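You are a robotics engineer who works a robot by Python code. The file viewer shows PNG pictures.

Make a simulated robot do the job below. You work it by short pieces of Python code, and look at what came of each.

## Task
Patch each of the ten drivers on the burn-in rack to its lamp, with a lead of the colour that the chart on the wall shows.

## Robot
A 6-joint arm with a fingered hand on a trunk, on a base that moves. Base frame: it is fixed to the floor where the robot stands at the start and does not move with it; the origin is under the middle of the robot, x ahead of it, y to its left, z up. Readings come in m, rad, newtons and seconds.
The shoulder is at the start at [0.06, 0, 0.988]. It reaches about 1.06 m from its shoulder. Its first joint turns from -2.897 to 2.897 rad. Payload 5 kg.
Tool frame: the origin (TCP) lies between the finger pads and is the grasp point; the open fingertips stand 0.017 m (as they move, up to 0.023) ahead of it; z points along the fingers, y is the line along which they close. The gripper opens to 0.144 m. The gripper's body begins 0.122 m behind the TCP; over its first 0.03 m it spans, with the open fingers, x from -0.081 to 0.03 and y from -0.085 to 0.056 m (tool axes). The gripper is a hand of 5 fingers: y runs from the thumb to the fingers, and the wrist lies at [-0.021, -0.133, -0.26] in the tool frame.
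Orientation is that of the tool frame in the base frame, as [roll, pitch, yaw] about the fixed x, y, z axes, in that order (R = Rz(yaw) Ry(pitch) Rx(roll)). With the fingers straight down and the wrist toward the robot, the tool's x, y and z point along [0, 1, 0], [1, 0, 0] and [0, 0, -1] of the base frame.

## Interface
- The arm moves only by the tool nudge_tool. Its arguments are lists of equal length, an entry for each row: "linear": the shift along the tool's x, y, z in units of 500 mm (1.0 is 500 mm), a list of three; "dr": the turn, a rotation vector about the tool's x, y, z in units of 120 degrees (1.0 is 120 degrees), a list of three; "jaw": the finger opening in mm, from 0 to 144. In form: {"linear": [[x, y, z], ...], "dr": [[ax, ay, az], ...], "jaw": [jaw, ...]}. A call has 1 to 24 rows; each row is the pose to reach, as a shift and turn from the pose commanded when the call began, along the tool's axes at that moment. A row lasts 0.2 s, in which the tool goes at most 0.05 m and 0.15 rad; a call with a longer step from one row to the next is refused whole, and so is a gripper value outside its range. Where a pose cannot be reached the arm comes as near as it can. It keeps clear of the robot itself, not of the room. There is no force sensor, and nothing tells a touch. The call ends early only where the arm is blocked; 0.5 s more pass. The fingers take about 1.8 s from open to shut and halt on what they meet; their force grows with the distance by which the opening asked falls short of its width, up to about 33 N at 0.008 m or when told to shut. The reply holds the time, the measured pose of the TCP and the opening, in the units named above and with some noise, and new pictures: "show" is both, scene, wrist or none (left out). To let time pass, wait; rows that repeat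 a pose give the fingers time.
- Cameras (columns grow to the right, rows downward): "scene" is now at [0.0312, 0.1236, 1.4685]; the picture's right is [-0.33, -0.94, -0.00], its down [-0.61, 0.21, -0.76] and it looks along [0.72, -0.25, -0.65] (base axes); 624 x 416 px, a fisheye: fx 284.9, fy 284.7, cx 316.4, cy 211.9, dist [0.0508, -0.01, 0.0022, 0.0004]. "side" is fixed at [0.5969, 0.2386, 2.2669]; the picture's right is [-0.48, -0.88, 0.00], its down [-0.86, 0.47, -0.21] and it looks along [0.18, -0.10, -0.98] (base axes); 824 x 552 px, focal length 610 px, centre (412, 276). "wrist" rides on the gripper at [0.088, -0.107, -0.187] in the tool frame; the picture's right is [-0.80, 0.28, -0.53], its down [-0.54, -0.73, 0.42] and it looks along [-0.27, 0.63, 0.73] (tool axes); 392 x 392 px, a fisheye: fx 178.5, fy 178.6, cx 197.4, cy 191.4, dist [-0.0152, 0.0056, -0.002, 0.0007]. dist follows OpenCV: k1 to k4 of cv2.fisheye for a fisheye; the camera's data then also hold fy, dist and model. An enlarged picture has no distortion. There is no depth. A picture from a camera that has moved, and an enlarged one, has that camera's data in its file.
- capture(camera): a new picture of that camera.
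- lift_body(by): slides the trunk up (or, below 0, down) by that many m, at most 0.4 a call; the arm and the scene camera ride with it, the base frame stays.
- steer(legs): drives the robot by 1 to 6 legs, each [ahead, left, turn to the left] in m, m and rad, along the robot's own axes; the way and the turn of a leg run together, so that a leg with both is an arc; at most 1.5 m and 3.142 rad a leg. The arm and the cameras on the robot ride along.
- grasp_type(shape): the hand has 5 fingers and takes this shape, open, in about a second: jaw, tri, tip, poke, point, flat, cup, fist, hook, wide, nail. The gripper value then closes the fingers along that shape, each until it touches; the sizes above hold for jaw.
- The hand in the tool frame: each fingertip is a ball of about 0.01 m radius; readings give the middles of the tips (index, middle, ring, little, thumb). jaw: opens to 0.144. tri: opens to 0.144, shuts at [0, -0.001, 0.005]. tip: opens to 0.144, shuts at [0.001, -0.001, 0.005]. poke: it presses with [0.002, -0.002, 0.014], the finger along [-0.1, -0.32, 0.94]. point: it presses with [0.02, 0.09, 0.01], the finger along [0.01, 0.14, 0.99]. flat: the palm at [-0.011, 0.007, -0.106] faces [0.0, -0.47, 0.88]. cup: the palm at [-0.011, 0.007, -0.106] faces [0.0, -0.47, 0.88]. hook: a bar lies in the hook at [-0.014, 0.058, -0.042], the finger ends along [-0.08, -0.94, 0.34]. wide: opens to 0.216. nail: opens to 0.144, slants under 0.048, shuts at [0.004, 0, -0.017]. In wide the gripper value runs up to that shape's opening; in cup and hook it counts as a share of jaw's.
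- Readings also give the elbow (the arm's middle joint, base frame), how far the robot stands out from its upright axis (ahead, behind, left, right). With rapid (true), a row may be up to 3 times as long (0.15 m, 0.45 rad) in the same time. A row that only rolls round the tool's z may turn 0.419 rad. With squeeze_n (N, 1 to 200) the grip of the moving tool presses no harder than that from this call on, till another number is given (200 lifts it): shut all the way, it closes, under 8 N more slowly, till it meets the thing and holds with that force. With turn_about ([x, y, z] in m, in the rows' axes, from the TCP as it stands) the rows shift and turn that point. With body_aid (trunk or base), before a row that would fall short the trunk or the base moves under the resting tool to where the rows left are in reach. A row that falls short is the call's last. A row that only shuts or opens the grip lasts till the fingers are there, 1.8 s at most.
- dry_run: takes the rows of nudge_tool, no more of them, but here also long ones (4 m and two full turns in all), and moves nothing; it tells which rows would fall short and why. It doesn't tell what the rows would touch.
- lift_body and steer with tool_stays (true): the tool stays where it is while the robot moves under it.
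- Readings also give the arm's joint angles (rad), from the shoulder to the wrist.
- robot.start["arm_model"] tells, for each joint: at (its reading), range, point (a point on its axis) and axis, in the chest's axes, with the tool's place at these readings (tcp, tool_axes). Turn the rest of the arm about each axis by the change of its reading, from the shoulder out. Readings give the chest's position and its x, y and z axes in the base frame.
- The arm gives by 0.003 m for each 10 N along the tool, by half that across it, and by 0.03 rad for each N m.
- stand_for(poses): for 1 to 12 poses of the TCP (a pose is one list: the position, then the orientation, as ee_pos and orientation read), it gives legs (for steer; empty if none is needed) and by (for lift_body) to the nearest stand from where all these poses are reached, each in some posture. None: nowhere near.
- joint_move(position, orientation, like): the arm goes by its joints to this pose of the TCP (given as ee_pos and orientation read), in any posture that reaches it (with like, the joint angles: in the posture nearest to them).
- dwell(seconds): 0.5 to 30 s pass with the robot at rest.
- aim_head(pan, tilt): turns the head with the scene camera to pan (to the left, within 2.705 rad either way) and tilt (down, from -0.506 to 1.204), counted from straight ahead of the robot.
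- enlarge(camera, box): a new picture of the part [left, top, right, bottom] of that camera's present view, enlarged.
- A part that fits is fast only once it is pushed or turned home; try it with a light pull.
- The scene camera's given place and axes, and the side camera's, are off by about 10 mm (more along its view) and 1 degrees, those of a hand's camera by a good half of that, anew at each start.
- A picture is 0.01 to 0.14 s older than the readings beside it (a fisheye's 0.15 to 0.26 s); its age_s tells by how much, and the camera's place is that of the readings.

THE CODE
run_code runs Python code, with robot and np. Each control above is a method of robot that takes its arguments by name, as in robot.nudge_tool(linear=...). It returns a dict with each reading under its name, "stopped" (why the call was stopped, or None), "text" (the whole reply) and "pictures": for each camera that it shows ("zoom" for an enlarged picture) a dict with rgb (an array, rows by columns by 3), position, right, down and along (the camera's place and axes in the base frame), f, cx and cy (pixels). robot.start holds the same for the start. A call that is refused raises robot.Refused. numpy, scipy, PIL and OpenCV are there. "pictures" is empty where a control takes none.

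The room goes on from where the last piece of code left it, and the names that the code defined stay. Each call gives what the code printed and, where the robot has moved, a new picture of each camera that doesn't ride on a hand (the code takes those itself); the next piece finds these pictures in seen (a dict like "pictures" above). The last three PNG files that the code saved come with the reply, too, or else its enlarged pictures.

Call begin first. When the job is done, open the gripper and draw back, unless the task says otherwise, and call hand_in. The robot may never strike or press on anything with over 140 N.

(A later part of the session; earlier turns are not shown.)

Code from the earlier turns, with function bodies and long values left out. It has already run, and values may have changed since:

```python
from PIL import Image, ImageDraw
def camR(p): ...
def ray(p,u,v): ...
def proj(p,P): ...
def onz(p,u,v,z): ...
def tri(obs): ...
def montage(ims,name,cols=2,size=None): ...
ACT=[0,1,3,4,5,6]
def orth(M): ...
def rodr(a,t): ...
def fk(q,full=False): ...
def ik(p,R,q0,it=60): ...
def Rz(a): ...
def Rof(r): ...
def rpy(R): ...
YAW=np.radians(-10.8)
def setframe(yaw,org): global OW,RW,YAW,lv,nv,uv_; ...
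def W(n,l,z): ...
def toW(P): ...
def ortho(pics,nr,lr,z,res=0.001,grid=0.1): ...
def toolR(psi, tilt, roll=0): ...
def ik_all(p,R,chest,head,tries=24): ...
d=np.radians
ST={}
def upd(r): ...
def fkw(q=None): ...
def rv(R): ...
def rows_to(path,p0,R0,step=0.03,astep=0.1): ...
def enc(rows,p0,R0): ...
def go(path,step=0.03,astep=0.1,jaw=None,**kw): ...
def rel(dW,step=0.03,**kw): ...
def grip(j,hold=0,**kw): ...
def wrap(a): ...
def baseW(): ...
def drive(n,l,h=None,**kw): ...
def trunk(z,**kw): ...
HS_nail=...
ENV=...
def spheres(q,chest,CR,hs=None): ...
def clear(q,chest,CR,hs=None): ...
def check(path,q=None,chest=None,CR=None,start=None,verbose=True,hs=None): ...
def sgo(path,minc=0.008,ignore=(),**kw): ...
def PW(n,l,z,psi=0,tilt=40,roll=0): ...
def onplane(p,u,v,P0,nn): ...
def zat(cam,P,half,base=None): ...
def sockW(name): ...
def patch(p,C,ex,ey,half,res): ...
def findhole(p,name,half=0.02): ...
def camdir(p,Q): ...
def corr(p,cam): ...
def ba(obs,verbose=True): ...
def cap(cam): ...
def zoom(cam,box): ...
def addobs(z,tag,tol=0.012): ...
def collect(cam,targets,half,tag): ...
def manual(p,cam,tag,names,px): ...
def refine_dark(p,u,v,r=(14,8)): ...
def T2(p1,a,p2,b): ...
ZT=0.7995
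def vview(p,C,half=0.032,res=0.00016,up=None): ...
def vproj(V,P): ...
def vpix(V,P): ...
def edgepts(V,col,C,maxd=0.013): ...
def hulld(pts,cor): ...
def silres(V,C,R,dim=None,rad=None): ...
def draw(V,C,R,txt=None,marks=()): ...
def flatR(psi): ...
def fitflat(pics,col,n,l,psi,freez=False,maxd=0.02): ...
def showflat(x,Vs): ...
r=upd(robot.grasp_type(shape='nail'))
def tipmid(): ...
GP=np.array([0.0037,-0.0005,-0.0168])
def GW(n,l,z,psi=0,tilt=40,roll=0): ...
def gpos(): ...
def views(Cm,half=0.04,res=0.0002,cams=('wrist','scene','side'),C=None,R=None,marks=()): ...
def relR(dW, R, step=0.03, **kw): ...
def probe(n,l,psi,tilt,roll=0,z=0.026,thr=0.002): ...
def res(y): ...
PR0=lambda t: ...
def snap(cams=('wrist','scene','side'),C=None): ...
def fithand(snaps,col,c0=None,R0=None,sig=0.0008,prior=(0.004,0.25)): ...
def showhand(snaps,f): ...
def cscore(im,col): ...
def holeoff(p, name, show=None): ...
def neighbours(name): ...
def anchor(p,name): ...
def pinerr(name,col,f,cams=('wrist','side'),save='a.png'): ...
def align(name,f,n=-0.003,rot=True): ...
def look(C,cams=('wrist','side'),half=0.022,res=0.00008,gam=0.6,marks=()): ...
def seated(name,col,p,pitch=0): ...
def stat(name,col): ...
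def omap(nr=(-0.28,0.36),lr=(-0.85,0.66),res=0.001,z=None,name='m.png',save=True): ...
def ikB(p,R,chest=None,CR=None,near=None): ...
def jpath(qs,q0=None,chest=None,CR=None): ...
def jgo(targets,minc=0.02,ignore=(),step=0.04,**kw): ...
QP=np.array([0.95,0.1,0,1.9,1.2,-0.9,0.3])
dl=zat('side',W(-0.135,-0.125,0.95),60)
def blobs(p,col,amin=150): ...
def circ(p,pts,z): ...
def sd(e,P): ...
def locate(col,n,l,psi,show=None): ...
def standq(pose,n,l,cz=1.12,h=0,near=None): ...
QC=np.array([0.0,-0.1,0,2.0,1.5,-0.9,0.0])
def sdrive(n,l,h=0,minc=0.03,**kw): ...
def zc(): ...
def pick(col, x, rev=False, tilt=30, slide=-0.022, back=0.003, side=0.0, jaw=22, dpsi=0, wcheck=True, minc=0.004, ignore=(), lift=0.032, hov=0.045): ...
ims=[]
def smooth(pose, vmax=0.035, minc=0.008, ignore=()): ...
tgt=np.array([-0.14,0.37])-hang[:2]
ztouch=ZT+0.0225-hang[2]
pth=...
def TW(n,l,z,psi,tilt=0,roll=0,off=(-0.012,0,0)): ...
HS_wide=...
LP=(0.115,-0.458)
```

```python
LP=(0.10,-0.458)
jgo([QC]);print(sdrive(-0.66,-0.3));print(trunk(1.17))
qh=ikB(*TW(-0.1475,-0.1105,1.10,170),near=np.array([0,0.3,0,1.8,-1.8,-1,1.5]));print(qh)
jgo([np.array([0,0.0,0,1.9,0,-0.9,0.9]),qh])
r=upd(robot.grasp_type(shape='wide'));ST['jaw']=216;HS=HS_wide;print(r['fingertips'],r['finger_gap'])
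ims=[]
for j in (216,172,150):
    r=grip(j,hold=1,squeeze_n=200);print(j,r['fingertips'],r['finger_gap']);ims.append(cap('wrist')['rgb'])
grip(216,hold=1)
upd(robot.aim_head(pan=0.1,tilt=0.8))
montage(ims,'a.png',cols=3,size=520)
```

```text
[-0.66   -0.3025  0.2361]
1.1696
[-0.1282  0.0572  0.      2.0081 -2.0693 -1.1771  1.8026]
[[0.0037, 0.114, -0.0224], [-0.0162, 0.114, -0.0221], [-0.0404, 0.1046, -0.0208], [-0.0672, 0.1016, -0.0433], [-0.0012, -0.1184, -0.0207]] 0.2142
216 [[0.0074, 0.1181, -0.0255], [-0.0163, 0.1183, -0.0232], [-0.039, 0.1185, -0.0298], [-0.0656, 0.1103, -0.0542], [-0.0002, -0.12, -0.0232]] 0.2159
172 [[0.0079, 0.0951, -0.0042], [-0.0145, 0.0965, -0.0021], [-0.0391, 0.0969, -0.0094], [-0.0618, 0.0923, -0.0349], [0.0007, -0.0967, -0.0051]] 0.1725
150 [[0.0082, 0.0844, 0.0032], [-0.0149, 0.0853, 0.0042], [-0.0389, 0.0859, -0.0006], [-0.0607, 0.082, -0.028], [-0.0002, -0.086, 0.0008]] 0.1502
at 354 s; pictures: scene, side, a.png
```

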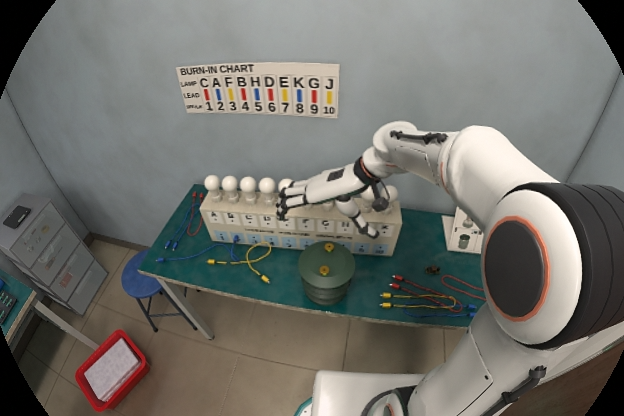

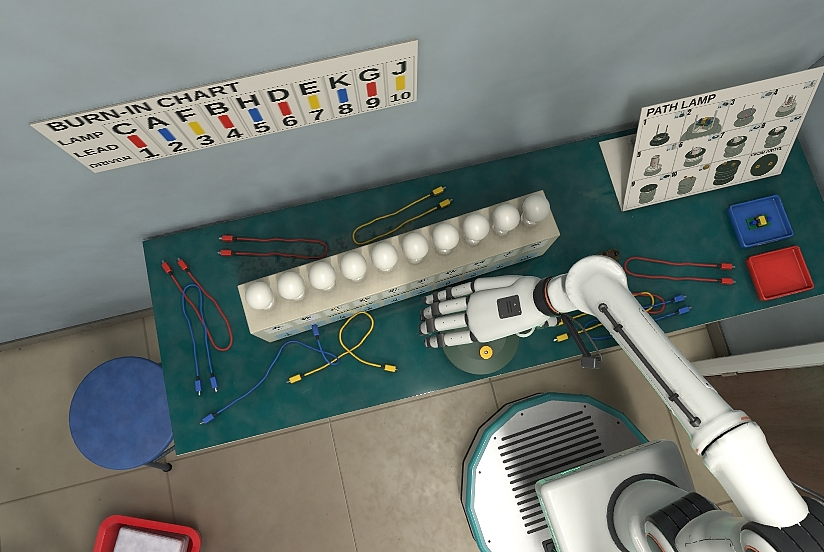

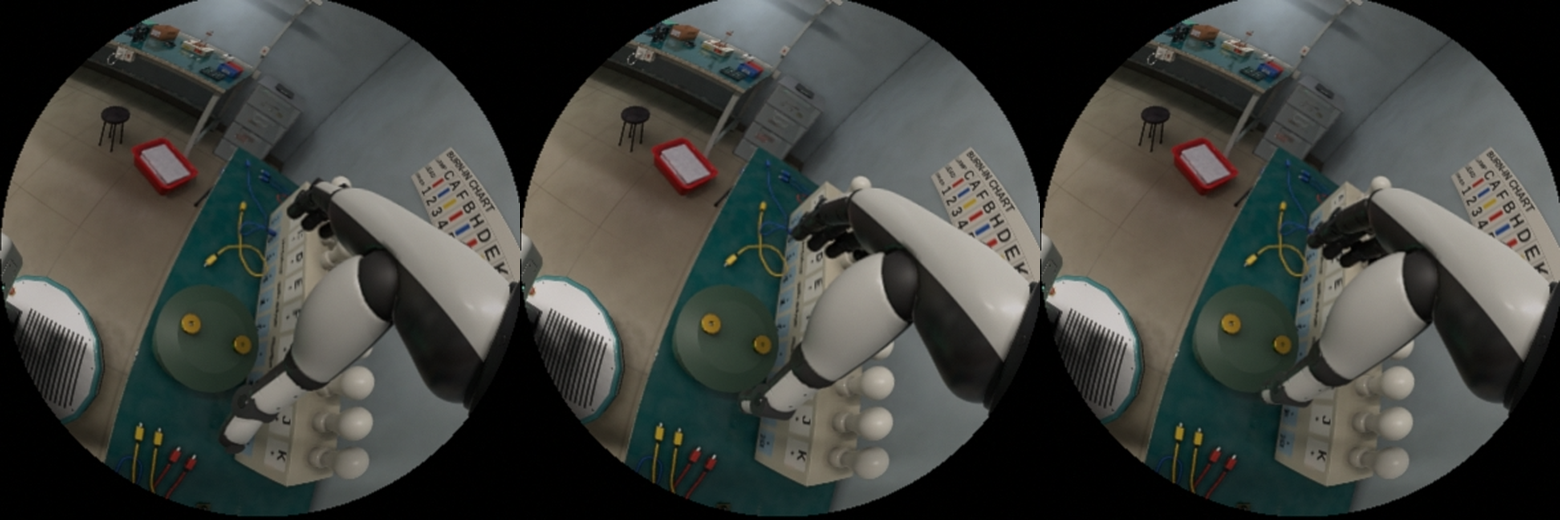

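```python
grip(172,hold=1)
sz=zat('scene',ST['p']+ST['R']@[0,0,-0.05],70)
Cc=ST['p']+ST['R']@[0,0,-0.06]
im,_=patch(sz,Cc,-ST['R'][:,1],ST['R'][:,2],0.14,0.0005)
grip(216,hold=1)
sl=zat('scene',W(-0.1475,-0.1105,0.88),50)
montage([im,sl['rgb']],'a.png')
```

```text
at 357 s; pictures: scene, side, a.png
```

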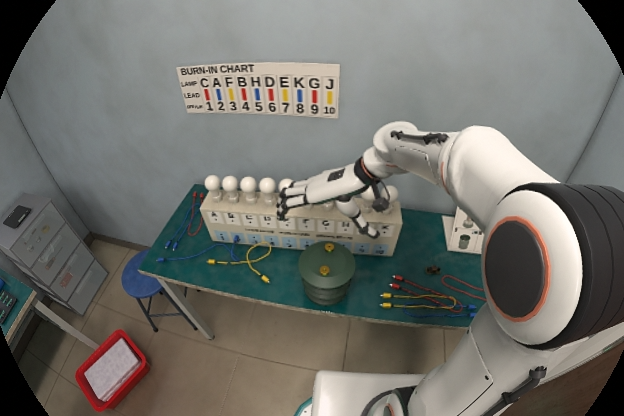

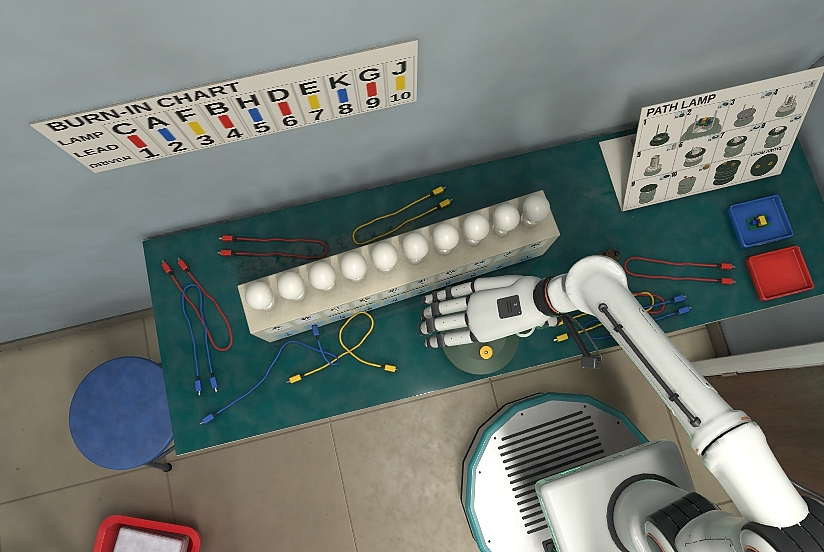

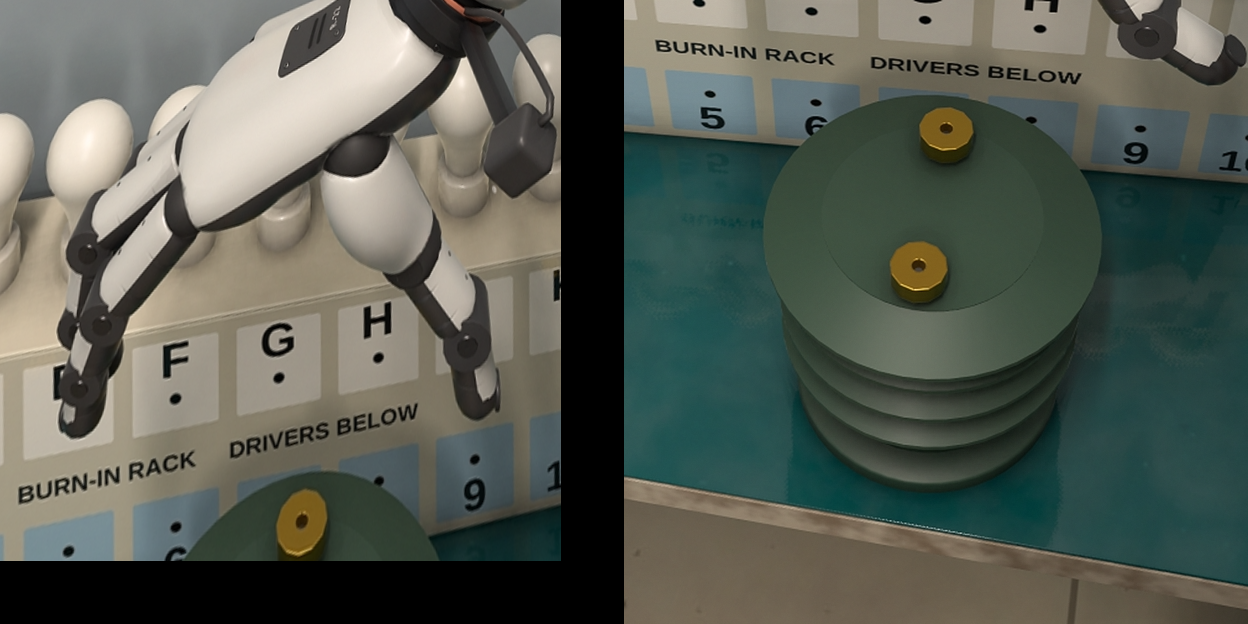

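```python
OFFL=(-0.008,0,0)
sgo([TW(-0.1475,-0.1105,0.99,170,off=OFFL)],step=0.02)
sgo([TW(-0.1475,-0.1105,0.931,170,off=OFFL)],step=0.01,ignore=('lamp',))
Rc=toolR(d(170),0);print(toW(ST['p']))
grip(190,squeeze_n=33);grip(178);grip(140,hold=2);print(ST['gap'],ST['tips'])
i1=zat('scene',W(-0.1475,-0.1105,0.9),70)['rgb']
relR([0,0,0.018],Rc,step=0.004);upd(robot.dwell(seconds=1));print(ST['gap'],ST['tips'],toW(ST['p']),rv(Rc.T@ST['R']))
i2=zat('scene',W(-0.1475,-0.1105,0.9),70)['rgb']
montage([i1,i2],'a.png')
```

```text
[-0.1548 -0.1094  0.93  ]
0.1672 [[ 0.0096  0.0947 -0.0047]
 [-0.016   0.0898  0.0011]
 [-0.0389  0.0913 -0.0039]
 [-0.0598  0.0837 -0.0296]
 [ 0.0009 -0.0889 -0.0021]]
0.144 [[ 0.0095  0.0837  0.0022]
 [-0.0154  0.0833  0.004 ]
 [-0.0391  0.0791 -0.0004]
 [-0.0605  0.075  -0.0239]
 [-0.0003 -0.0746  0.005 ]] [-0.1536 -0.1047  0.9537] [ 0.0106 -0.007  -0.001 ]
at 367 s; pictures: scene, side, a.png
```

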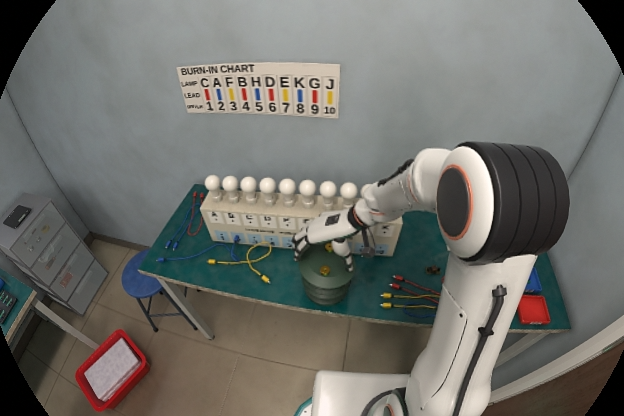

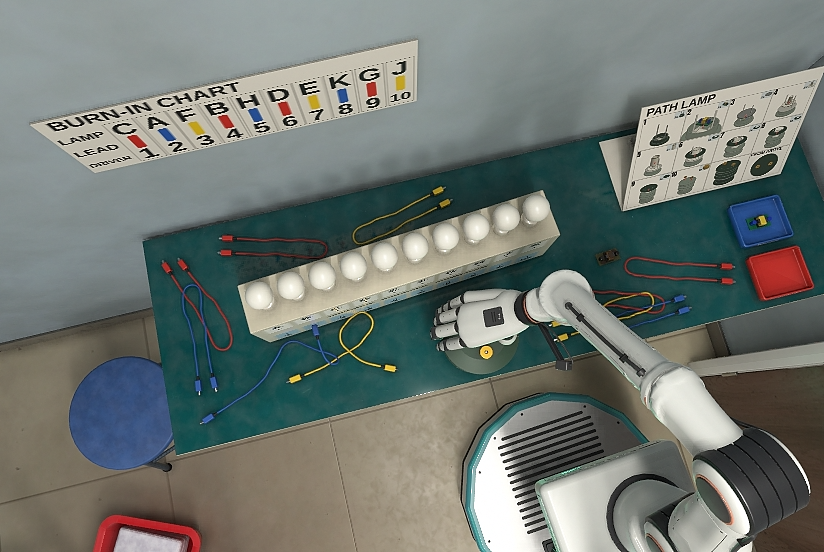

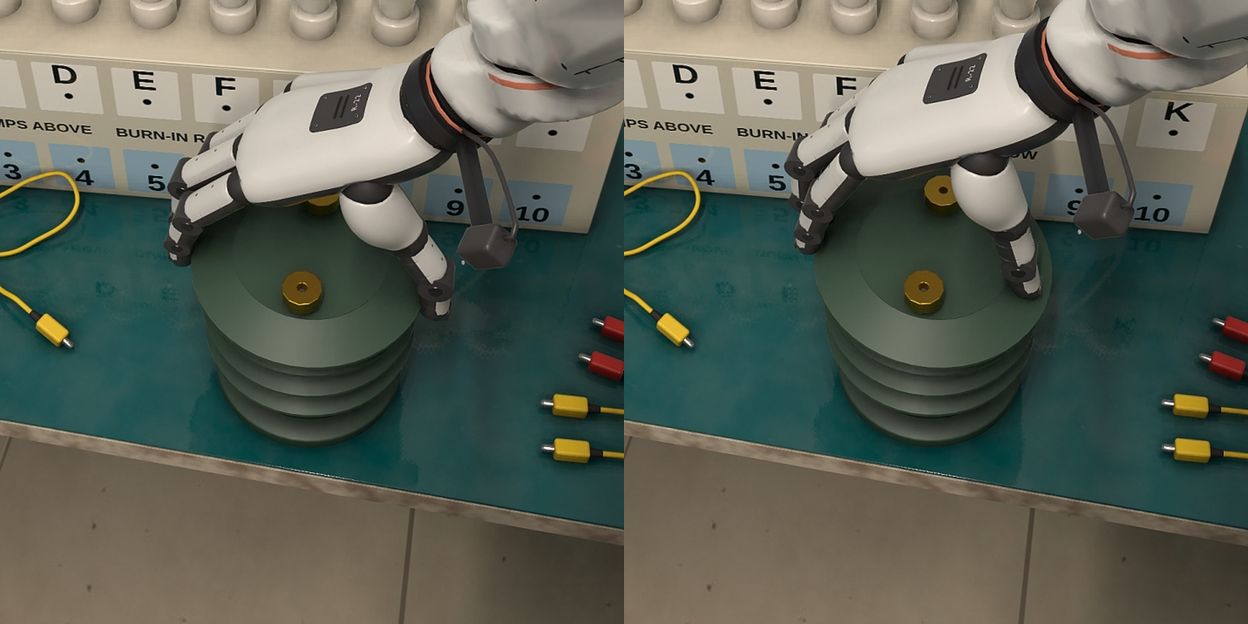

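```python
relR([0,0,0.01],Rc,step=0.005);grip(216,hold=1)
sgo([TW(-0.1475,-0.1105,1.08,170,off=OFFL)],ignore=('lamp',))
sgo([TW(-0.22,-0.3,1.08,150,off=OFFL)])
def lamppose(n,l):
    dl=zat('side',W(n,l,0.95),60);bl=[b for b in blobs(dl,'y',1800)]
    K=[toW(onz(dl,*b[0],0.9695)) for b in bl];K=[k for k in K if np.hypot(k[0]-n,k[1]-l)<0.085]
    return K,dl
K,dl2=lamppose(-0.1475,-0.1105);print(K,[toW(onz(dl,*u,0.9695)) for u in((373.05,215.56),(419.37,391.76))])
Image.fromarray(dl2['rgb']).save('a.png')
```

```text
[array([-0.1051, -0.1144,  0.9695]), array([-0.1886, -0.1074,  0.9695])] [array([-0.1052, -0.1138,  0.9695]), array([-0.1889, -0.107 ,  0.9695])]
at 372 s; pictures: scene, side, a.png
```

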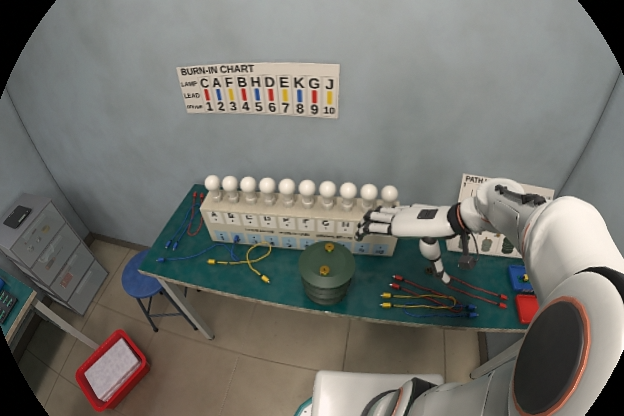

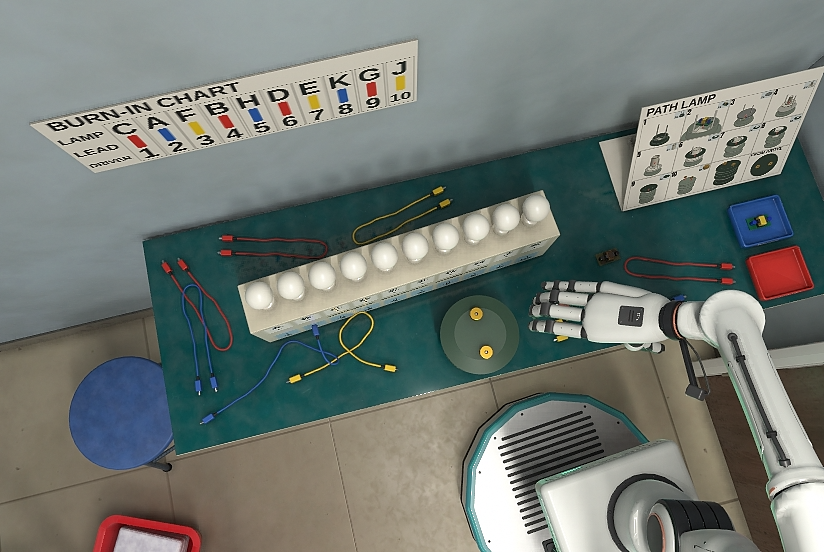

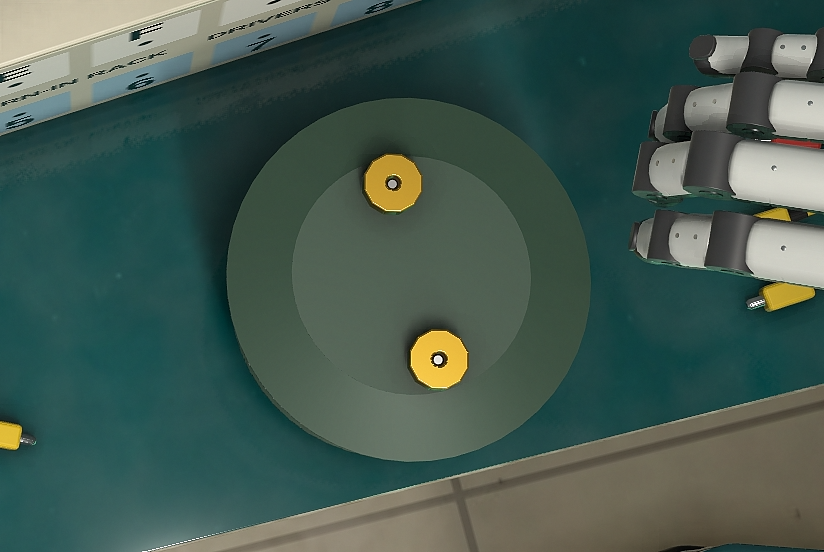

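```python
sgo([TW(-0.1475,-0.111,1.08,170,off=OFFL),TW(-0.1475,-0.111,0.99,170,off=OFFL)],step=0.02)
sgo([TW(-0.1475,-0.111,0.921,170,off=OFFL)],step=0.01,ignore=('lamp',))
def tcp(): return (toW(ST['p'])+toW(fkw()[0]))/2
t0_=tcp()
grip(190,squeeze_n=200);grip(178);grip(120,hold=3);print(ST['gap'],ST['tips'].ravel(),tcp()-t0_)
sb=cap('scene')
def knob():
    z=zat('scene',W(-0.189,-0.107,0.965),35,sb);bl=sorted(blobs(z,'y',800),key=lambda b:np.linalg.norm(b[0]-312));return bl[0][0].round(1)
print(knob())
cum=np.zeros(3)
for st in [[0,0.003,0]]*2+[[0,-0.003,0]]*2+[[0,0,0.003]]*5:
    relR(st,Rc);cum+=st;print(cum*1000,((tcp()-t0_)*1000).round(1),ST['gap'],knob())
Image.fromarray(zat('scene',W(-0.1475,-0.1105,0.9),70)['rgb']).save('a.png');print(ST['tips'])
```

```text
0.1742 [ 0.009   0.0928 -0.0056 -0.0165  0.09   -0.004  -0.0387  0.0959 -0.0072 -0.0605  0.0918 -0.0349  0.0007 -0.0881 -0.0032] [-0.0001 -0.0028  0.0013]
[313.7 299.7]
[0. 3. 0.] [ 0.2 -1.9  1.8] 0.1739 [313.6 299.3]
[0. 6. 0.] [-0.5  0.1  1. ] 0.1738 [306.1 300.6]
[0. 3. 0.] [-0.3  0.1  0.7] 0.1738 [303.4 300.7]
[0. 0. 0.] [-0.7 -1.3  2.5] 0.1698 [303.  299.7]
[0. 0. 3.] [-1.3 -2.1  2.1] 0.1677 [302.9 302.2]
[0. 0. 6.] [-1.2 -2.4  4. ] 0.167 [302.7 302.6]
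[0. 0. 9.] [-1.7 -2.3  3.6] 0.1669 [303.7 303.1]
[ 0.  0. 12.] [-1.8 -2.7  4.1] 0.1675 [303.7 303.5]
[ 0.  0. 15.] [-1.9 -2.9  6.6] 0.1667 [299.5 302.6]
[[ 0.0091  0.0926 -0.0034]
 [-0.0174  0.0922 -0.0028]
 [-0.0402  0.0932 -0.0043]
 [-0.0613  0.0898 -0.0337]
 [ 0.0035 -0.0816  0.0013]]
at 388 s; pictures: scene, side, a.png
```

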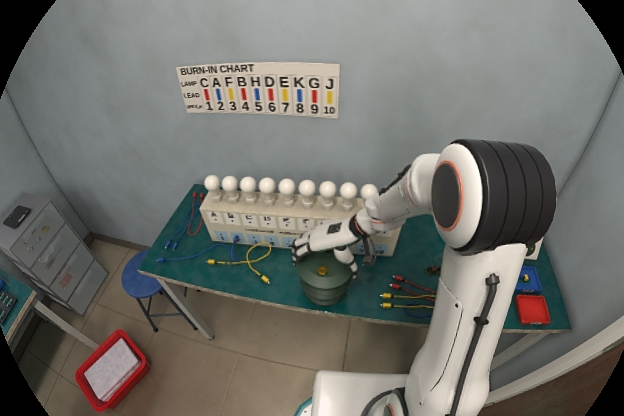

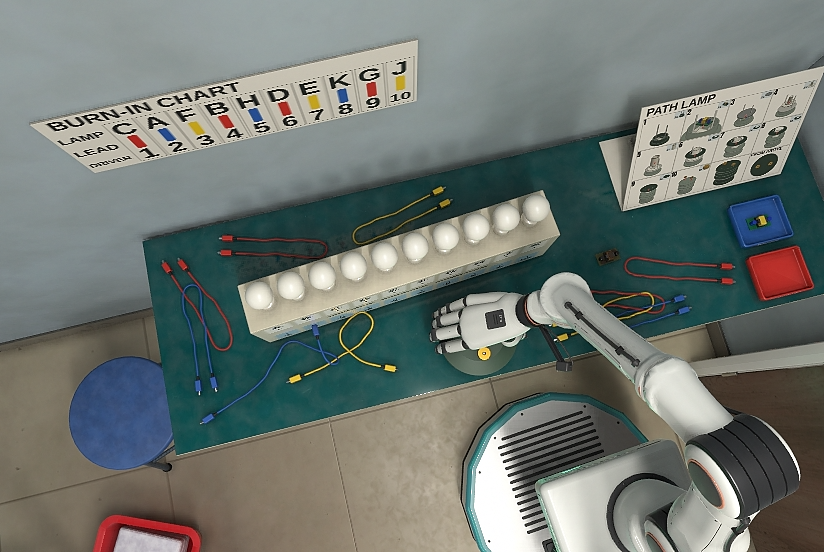

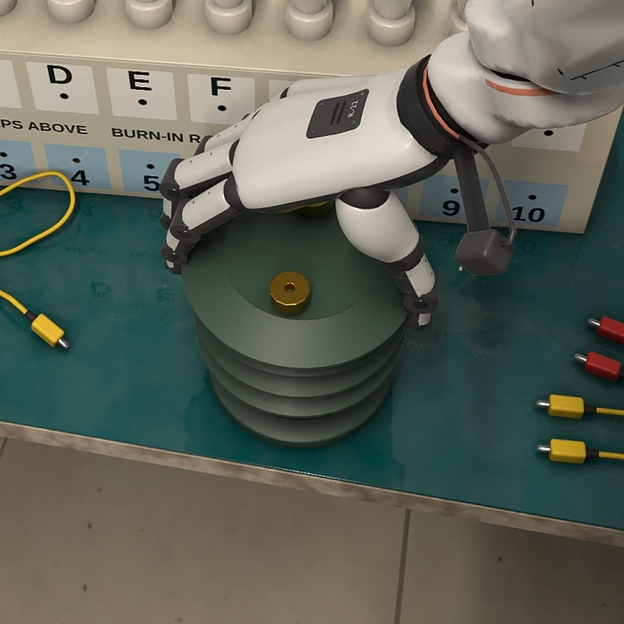

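```python
for st in [[0,0,0.003]]*5:
    relR(st,Rc);cum+=st;print(cum*1000,((tcp()-t0_)*1000).round(1),ST['gap'],knob(),rv(Rc.T@ST['R']).round(3),ST['tips'][[0,1,2,4],1:].ravel())
    if ST['gap']<0.155: break
Image.fromarray(zat('scene',W(-0.1475,-0.1105,0.9),70)['rgb']).save('a.png')
```

```text
[ 0.  0. 18.] [-3.8 -3.6  8.3] 0.1668 [302. 304.] [0.014 0.006 0.002] [ 0.0926 -0.0034  0.0922 -0.0028  0.0932 -0.0043 -0.0825  0.0005]
[ 0.  0. 21.] [-3.2 -3.3 12.1] 0.1664 [302.7 302.8] [0.019 0.008 0.001] [ 0.0926 -0.0034  0.093  -0.0022  0.0927 -0.0053 -0.0822  0.0015]
[ 0.  0. 24.] [-3.2 -2.7 14. ] 0.1664 [302.  301.9] [0.021 0.008 0.001] [ 0.0929 -0.004   0.0941 -0.0019  0.0927 -0.0053 -0.0833  0.0015]
[ 0.  0. 27.] [-0.4  0.7 34.7] 0.165 [304.3 301.1] [ 0.015 -0.008  0.001] [ 0.0817  0.      0.085  -0.0011  0.0884 -0.0038 -0.0654  0.0031]
[ 0.  0. 30.] [ 0.6 -0.3 37.5] 0.1273 [302.7 300.8] [ 0.012 -0.005  0.002] [ 0.08    0.0028  0.0838  0.0007  0.0828 -0.0007 -0.0619  0.0059]
at 391 s; pictures: scene, side, a.png
```

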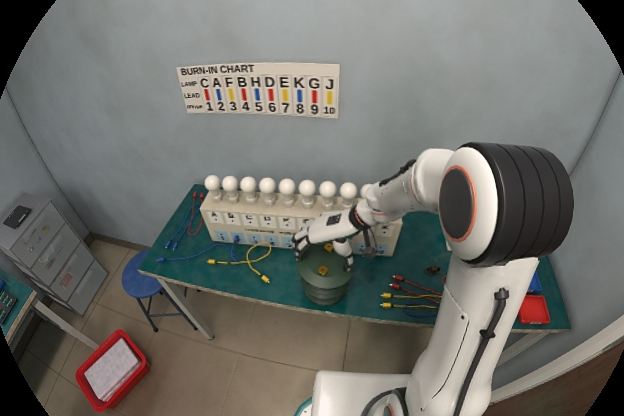

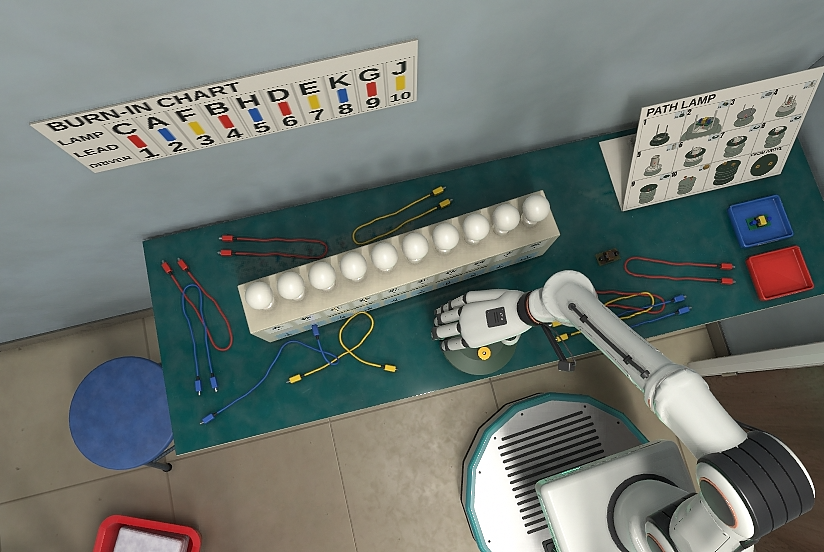

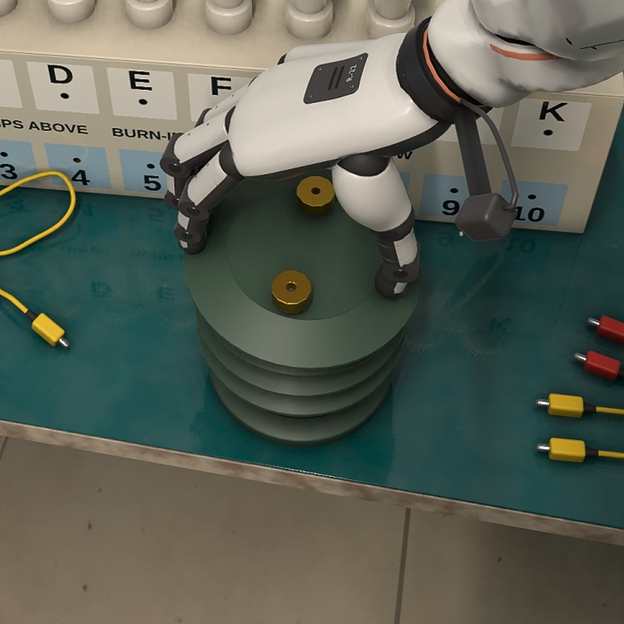

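```python
relR([0,0,0.012],Rc,step=0.005);grip(216,hold=1)
sgo([TW(-0.1475,-0.1105,1.08,170,off=OFFL)],ignore=('lamp',))
sgo([TW(-0.2,-0.3,1.1,150,off=OFFL)])
K,_=lamppose(-0.1475,-0.1105);c=(K[0]+K[1])/2;print(K,c);ENV['lamp']=('cyl',c[0],c[1],0.087,0.972)
upd(robot.grasp_type(shape='nail'));HS=HS_nail;grip(22,squeeze_n=8)
jgo([np.array([-0.5,0.0,0,1.9,0,-0.9,0.9])])
o=omap((-0.3,0.0),(-0.82,-0.26),0.0005)
ims=[];ba_=locate('b',-0.235,-0.62,-90,ims);bb_=locate('b',-0.203,-0.62,-90,ims);print(ba_,bb_)
```

```text
[array([-0.106 , -0.1127,  0.9695]), array([-0.1893, -0.1026,  0.9695])] [-0.1476 -0.1077  0.9695]
[ -0.2349  -0.6172   0.806  -91.0806   0.1934] [ -0.2051  -0.6168   0.806  -92.3698   0.1618]
at 408 s; pictures: scene, side, m.png
```

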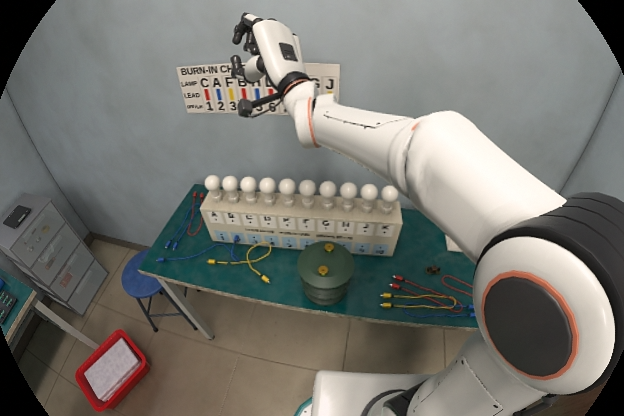

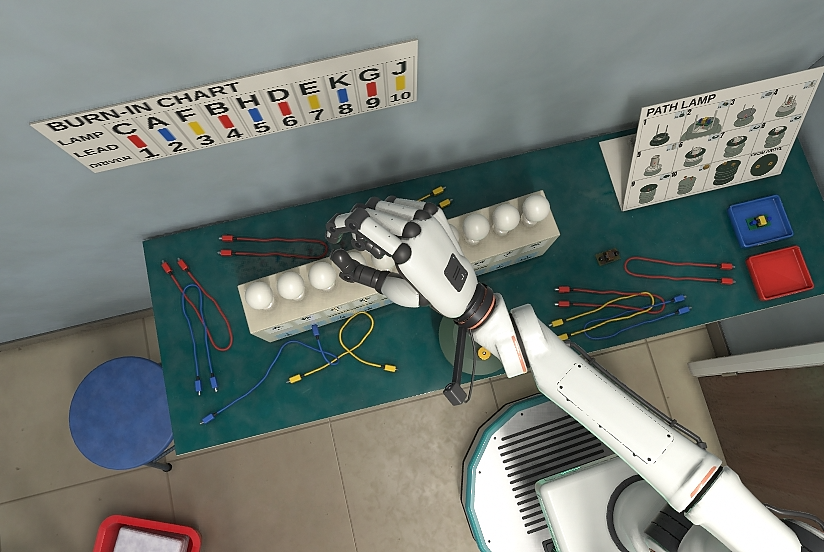

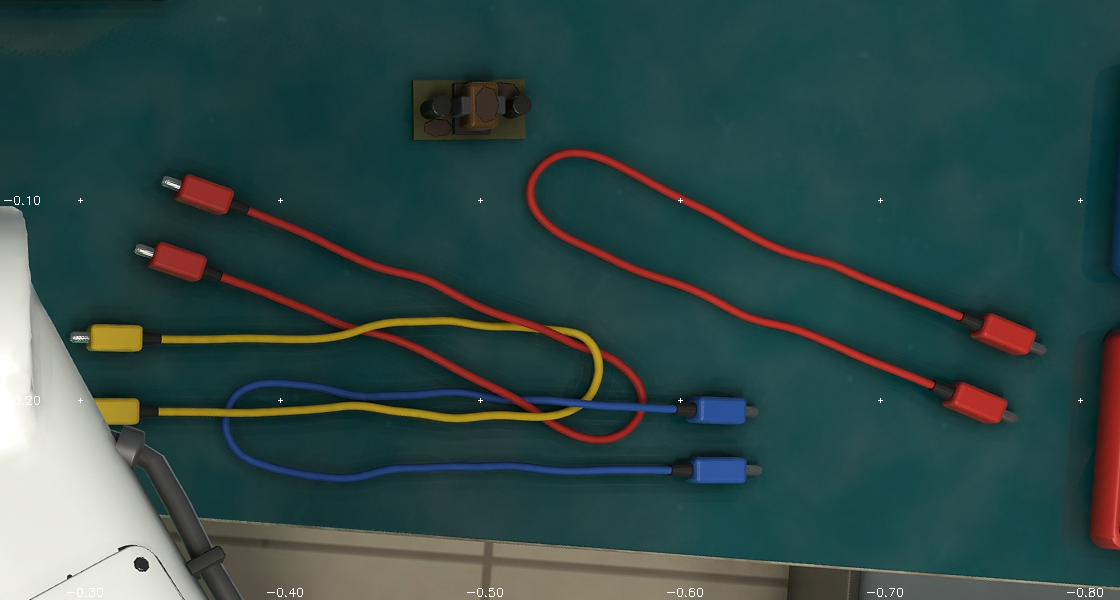

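```python
def trypath(path,bn,bl,cz=1.15,h=0,near=None):
    ch=W(bn,bl,cz);CR=Rz(YAW+d(h));q=ikB(*path[0],ch,CR,near=np.array([0,0.6,0,1.8,0.5,-1,0.8]) if near is None else near)
    print((bn,bl,cz),None if q is None else q[ACT].round(2),end=' ')
    if q is None: print();return
    return check(path[1:],q=q,chest=ch,CR=CR)
pthB=[GW(-0.235,-0.655,0.9,89,12),GW(-0.235,-0.617,0.81,89,12),GW(-0.21,-0.55,0.95,70,35),GW(-0.17,-0.45,1.08,20,50),GW(-0.12,-0.42,1.3,0,55),GW(-0.12,-0.42,1.4,0,55)]
for st in [(-0.8,-0.5),(-0.85,-0.4),(-0.8,-0.3),(-0.85,-0.55)]: trypath(pthB,*st)
```

```text
(-0.8, -0.5, 1.15) [ 0.55  0.42  2.15 -1.56 -0.54  1.51] ik True jump 0.34 lim [2.31 1.44 0.08 0.38 1.39 1.32] j6 -0.46 {'table': (-0.001, 'h0')}
(-0.85, -0.4, 1.15) [ 0.66  0.61  1.81 -1.82 -0.67  1.78] ik True jump 0.37 lim [2.2  1.3  0.25 0.43 1.65 1.06] j6 -0.39 {'table': (-0.001, 'h0')}
(-0.8, -0.3, 1.15) [ 0.86  0.68  1.69 -1.9  -0.83  1.81] ik True jump 0.4 lim [2.01 1.25 0.17 0.44 1.88 0.98] j6 -0.36 {'table': (-0.001, 'h0')}
(-0.85, -0.55, 1.15) [ 0.4   0.46  2.08 -1.54 -0.45  1.58] ik True jump 0.33 lim [2.34 1.4  0.23 0.35 1.32 1.34] j6 -0.42 {'table': (-0.001, 'h0')}
at 408 s; pictures: none, as the robot has not moved
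```

```python
print(sdrive(-0.84,-0.5));trunk(1.15)
jgo([GW(-0.235,-0.655,0.95,89,15)])
ims=pick('b',ba_,rev=True,tilt=12,slide=-0.036,back=0.0,side=0.0025,hov=0.05)
montage(ims+look(ST['p']+ST['R']@GP,half=0.04,res=0.0002),'a.png',cols=3)
```

```text
[-0.8399 -0.5006  0.0642]
wrist-side diff mm [ 1.  -0.7] 0.9 res 0.09
land 0.0121 down 0.0116 xy err [ 1.5 -0.1] rot [-0.005  0.003 -0.006]
gap 0.0119 0.0072
at 426 s; pictures: scene, side, a.png
```

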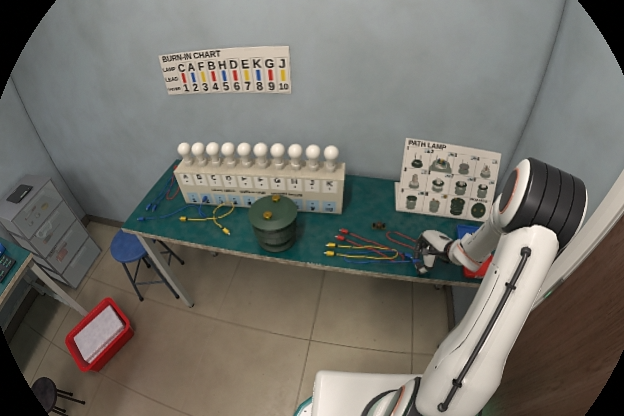

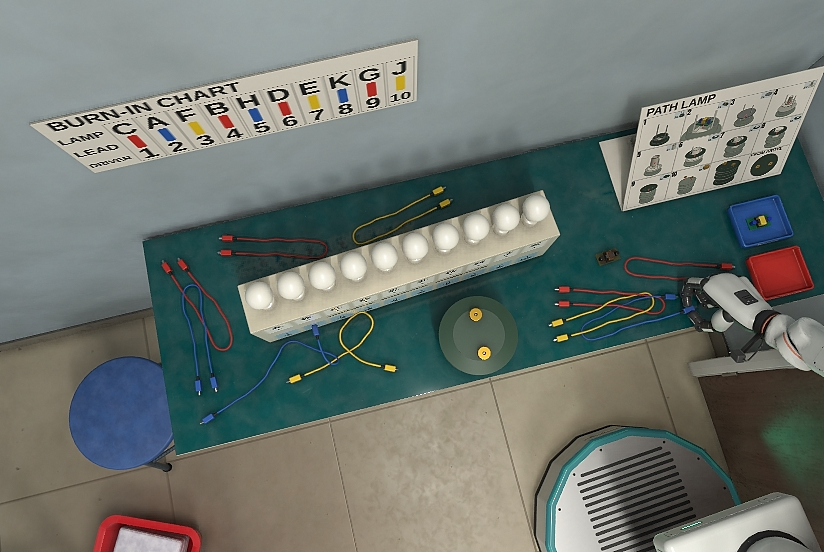

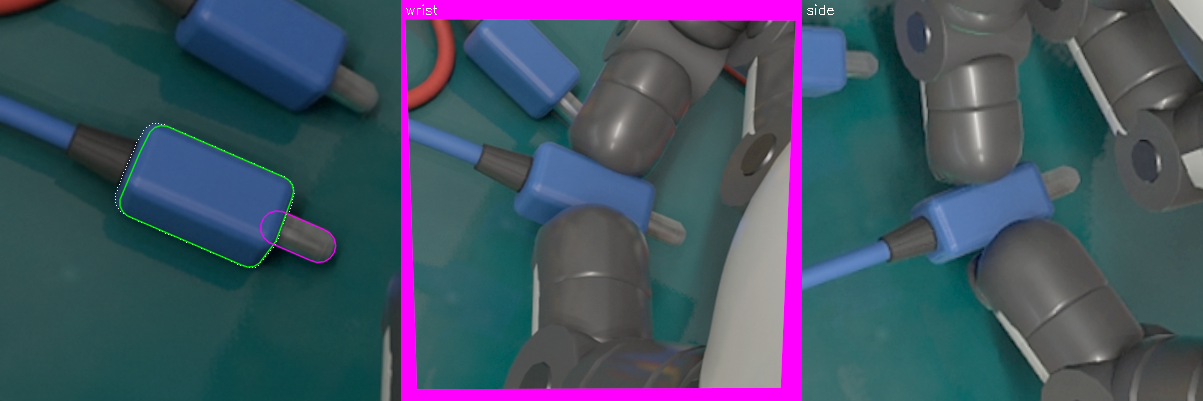

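```python
upd(robot.aim_head(pan=0.05,tilt=0.75))
ims=[]
def sc(P,half=70): return zat('scene',W(*P),half)['rgb']
sgo([GW(-0.21,-0.55,0.95,70,35),GW(-0.2,-0.47,1.04,35,45)],step=0.015,ignore=('table',));ims.append(sc((-0.18,-0.45,0.85),55))
sgo([GW(-0.2,-0.43,1.13,10,50)],step=0.01);ims.append(sc((-0.18,-0.45,0.85),55))
montage(ims,'a.png')
```

```text
at 435 s; pictures: scene, side, a.png
```

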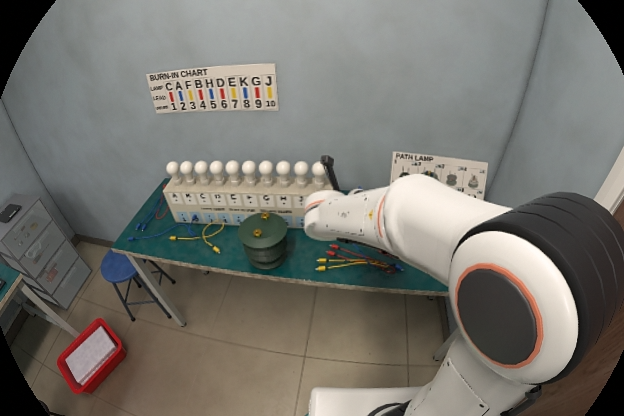

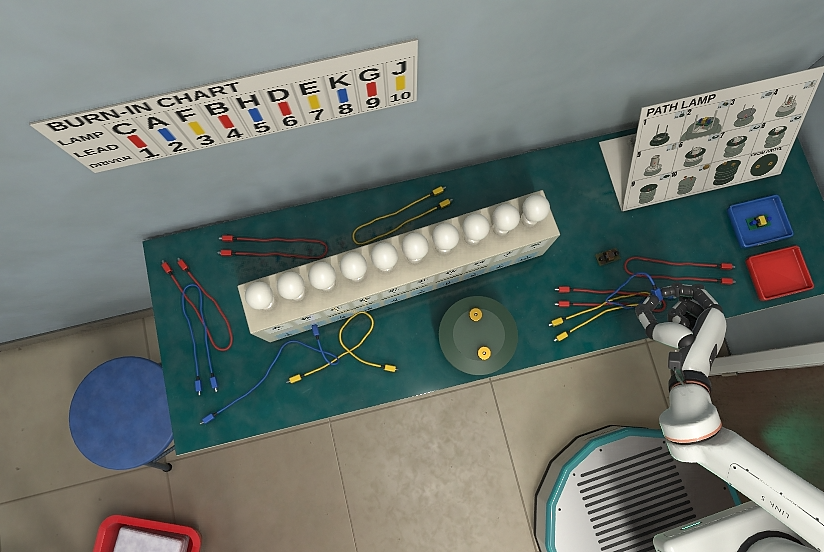

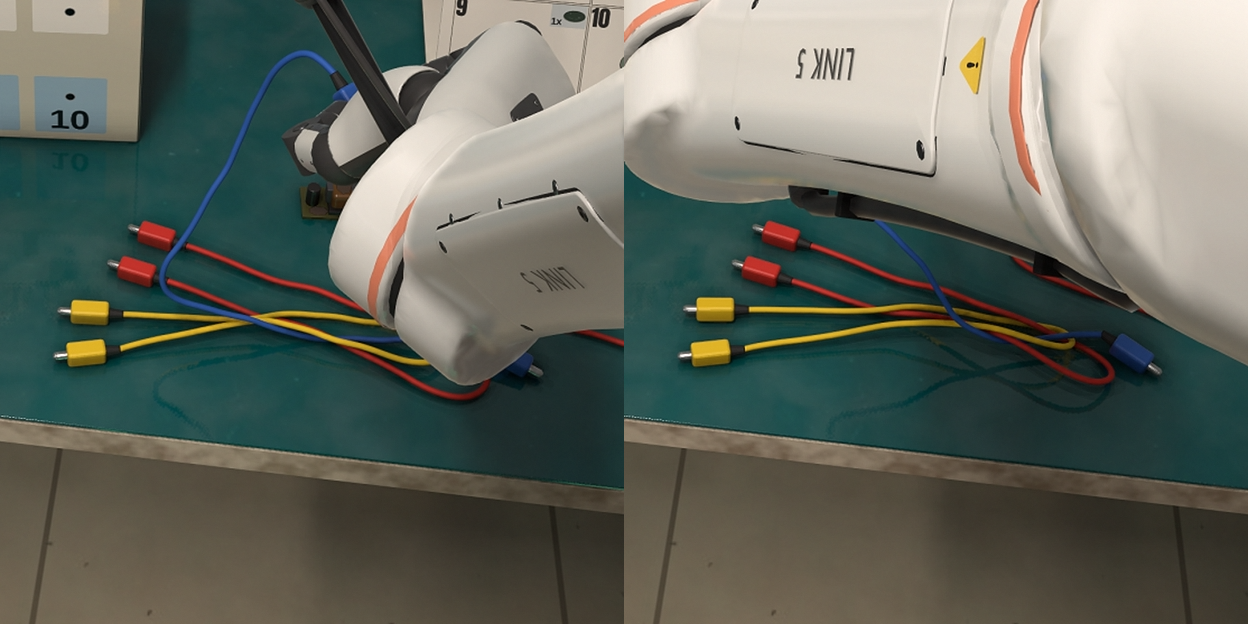

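```python
ims=[]
for z in (1.19,1.24,1.30):
    sgo([GW(-0.19,-0.46,z,0,52)],step=0.008);ims.append(sc((-0.18,-0.48,0.87),55))
montage(ims,'a.png',cols=3,size=500)
```

```text
at 441 s; pictures: scene, side, a.png
```

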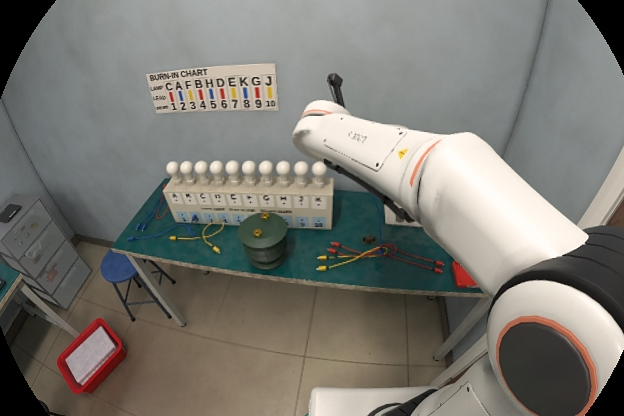

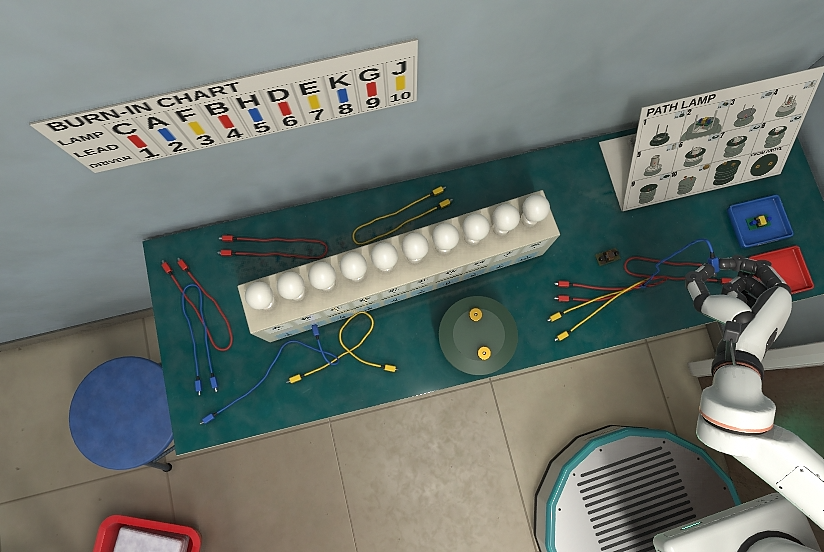

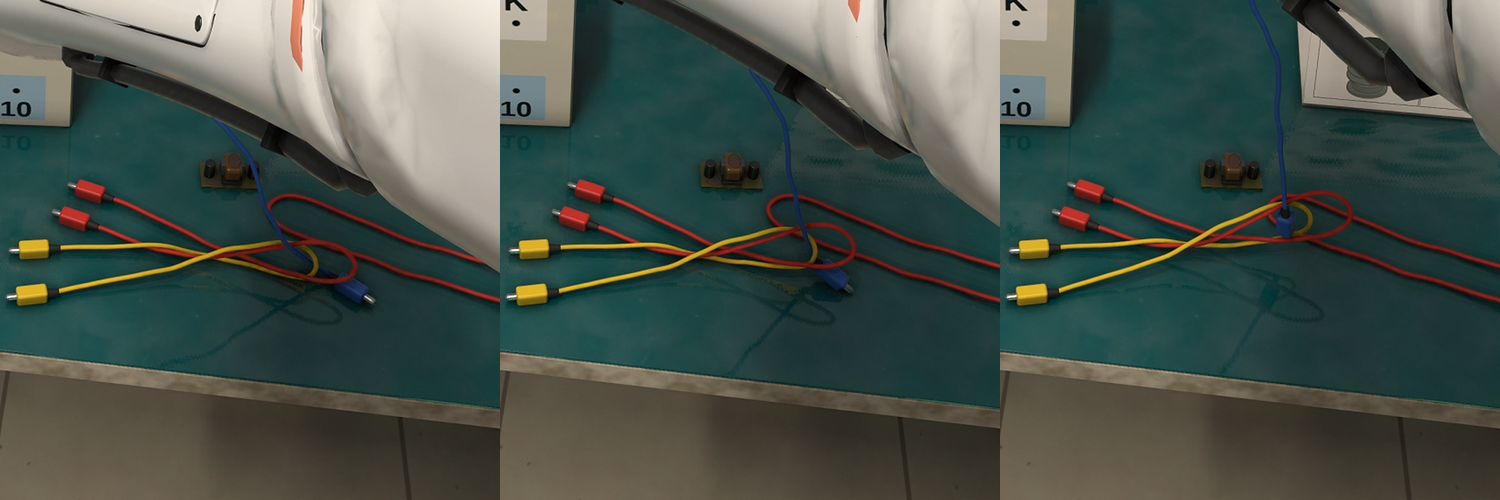

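```python
a=zat('scene',W(-0.15,-0.5,0.85),26);b=zat('side',W(-0.15,-0.5,0.85),46)
montage([a['rgb'],b['rgb']],'a.png')
```

```text
at 441 s; pictures: a.png
```

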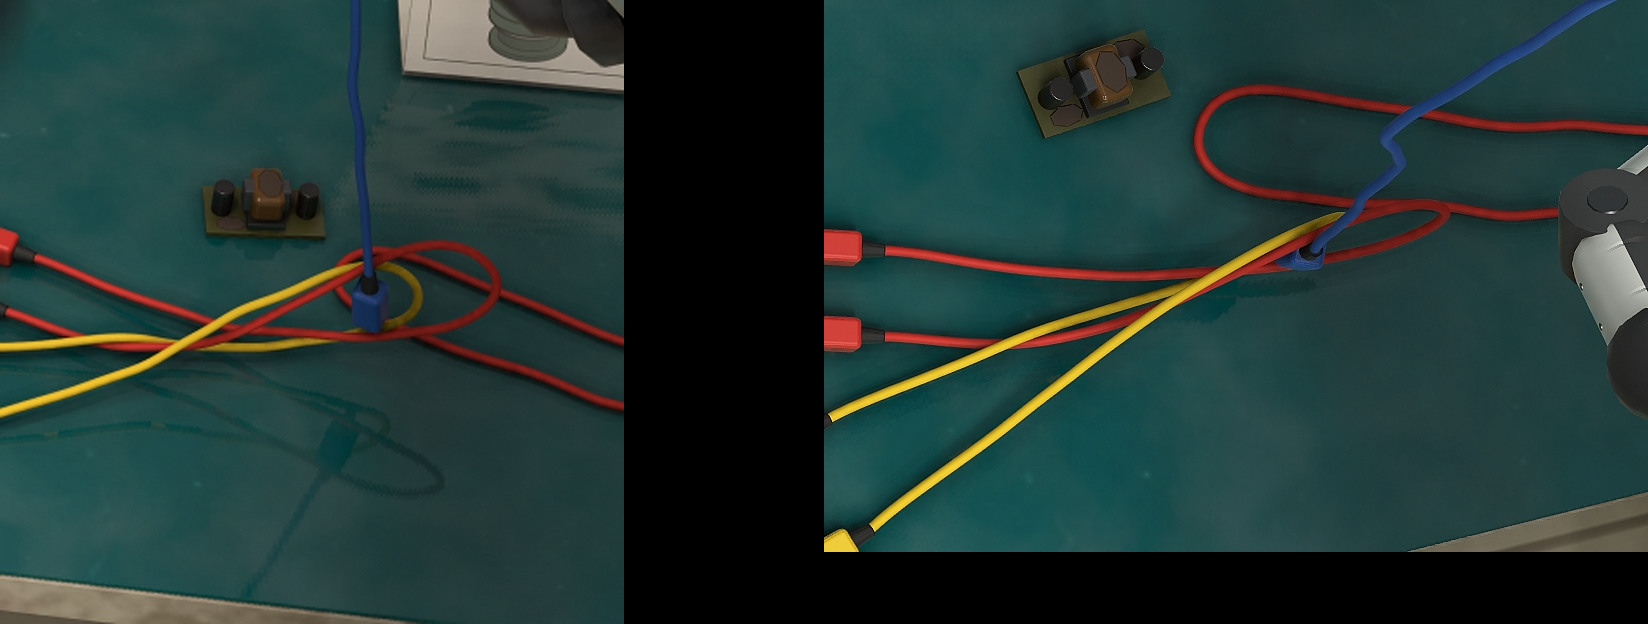

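```python
ims=[]
for n,z in ((-0.21,1.33),(-0.22,1.37)):
    sgo([GW(n,-0.46,z,0,52)],step=0.006);ims.append(sc((-0.18,-0.48,0.87),50))
montage(ims,'a.png',cols=2,size=500)
```

```text
at 445 s; pictures: scene, side, a.png
```

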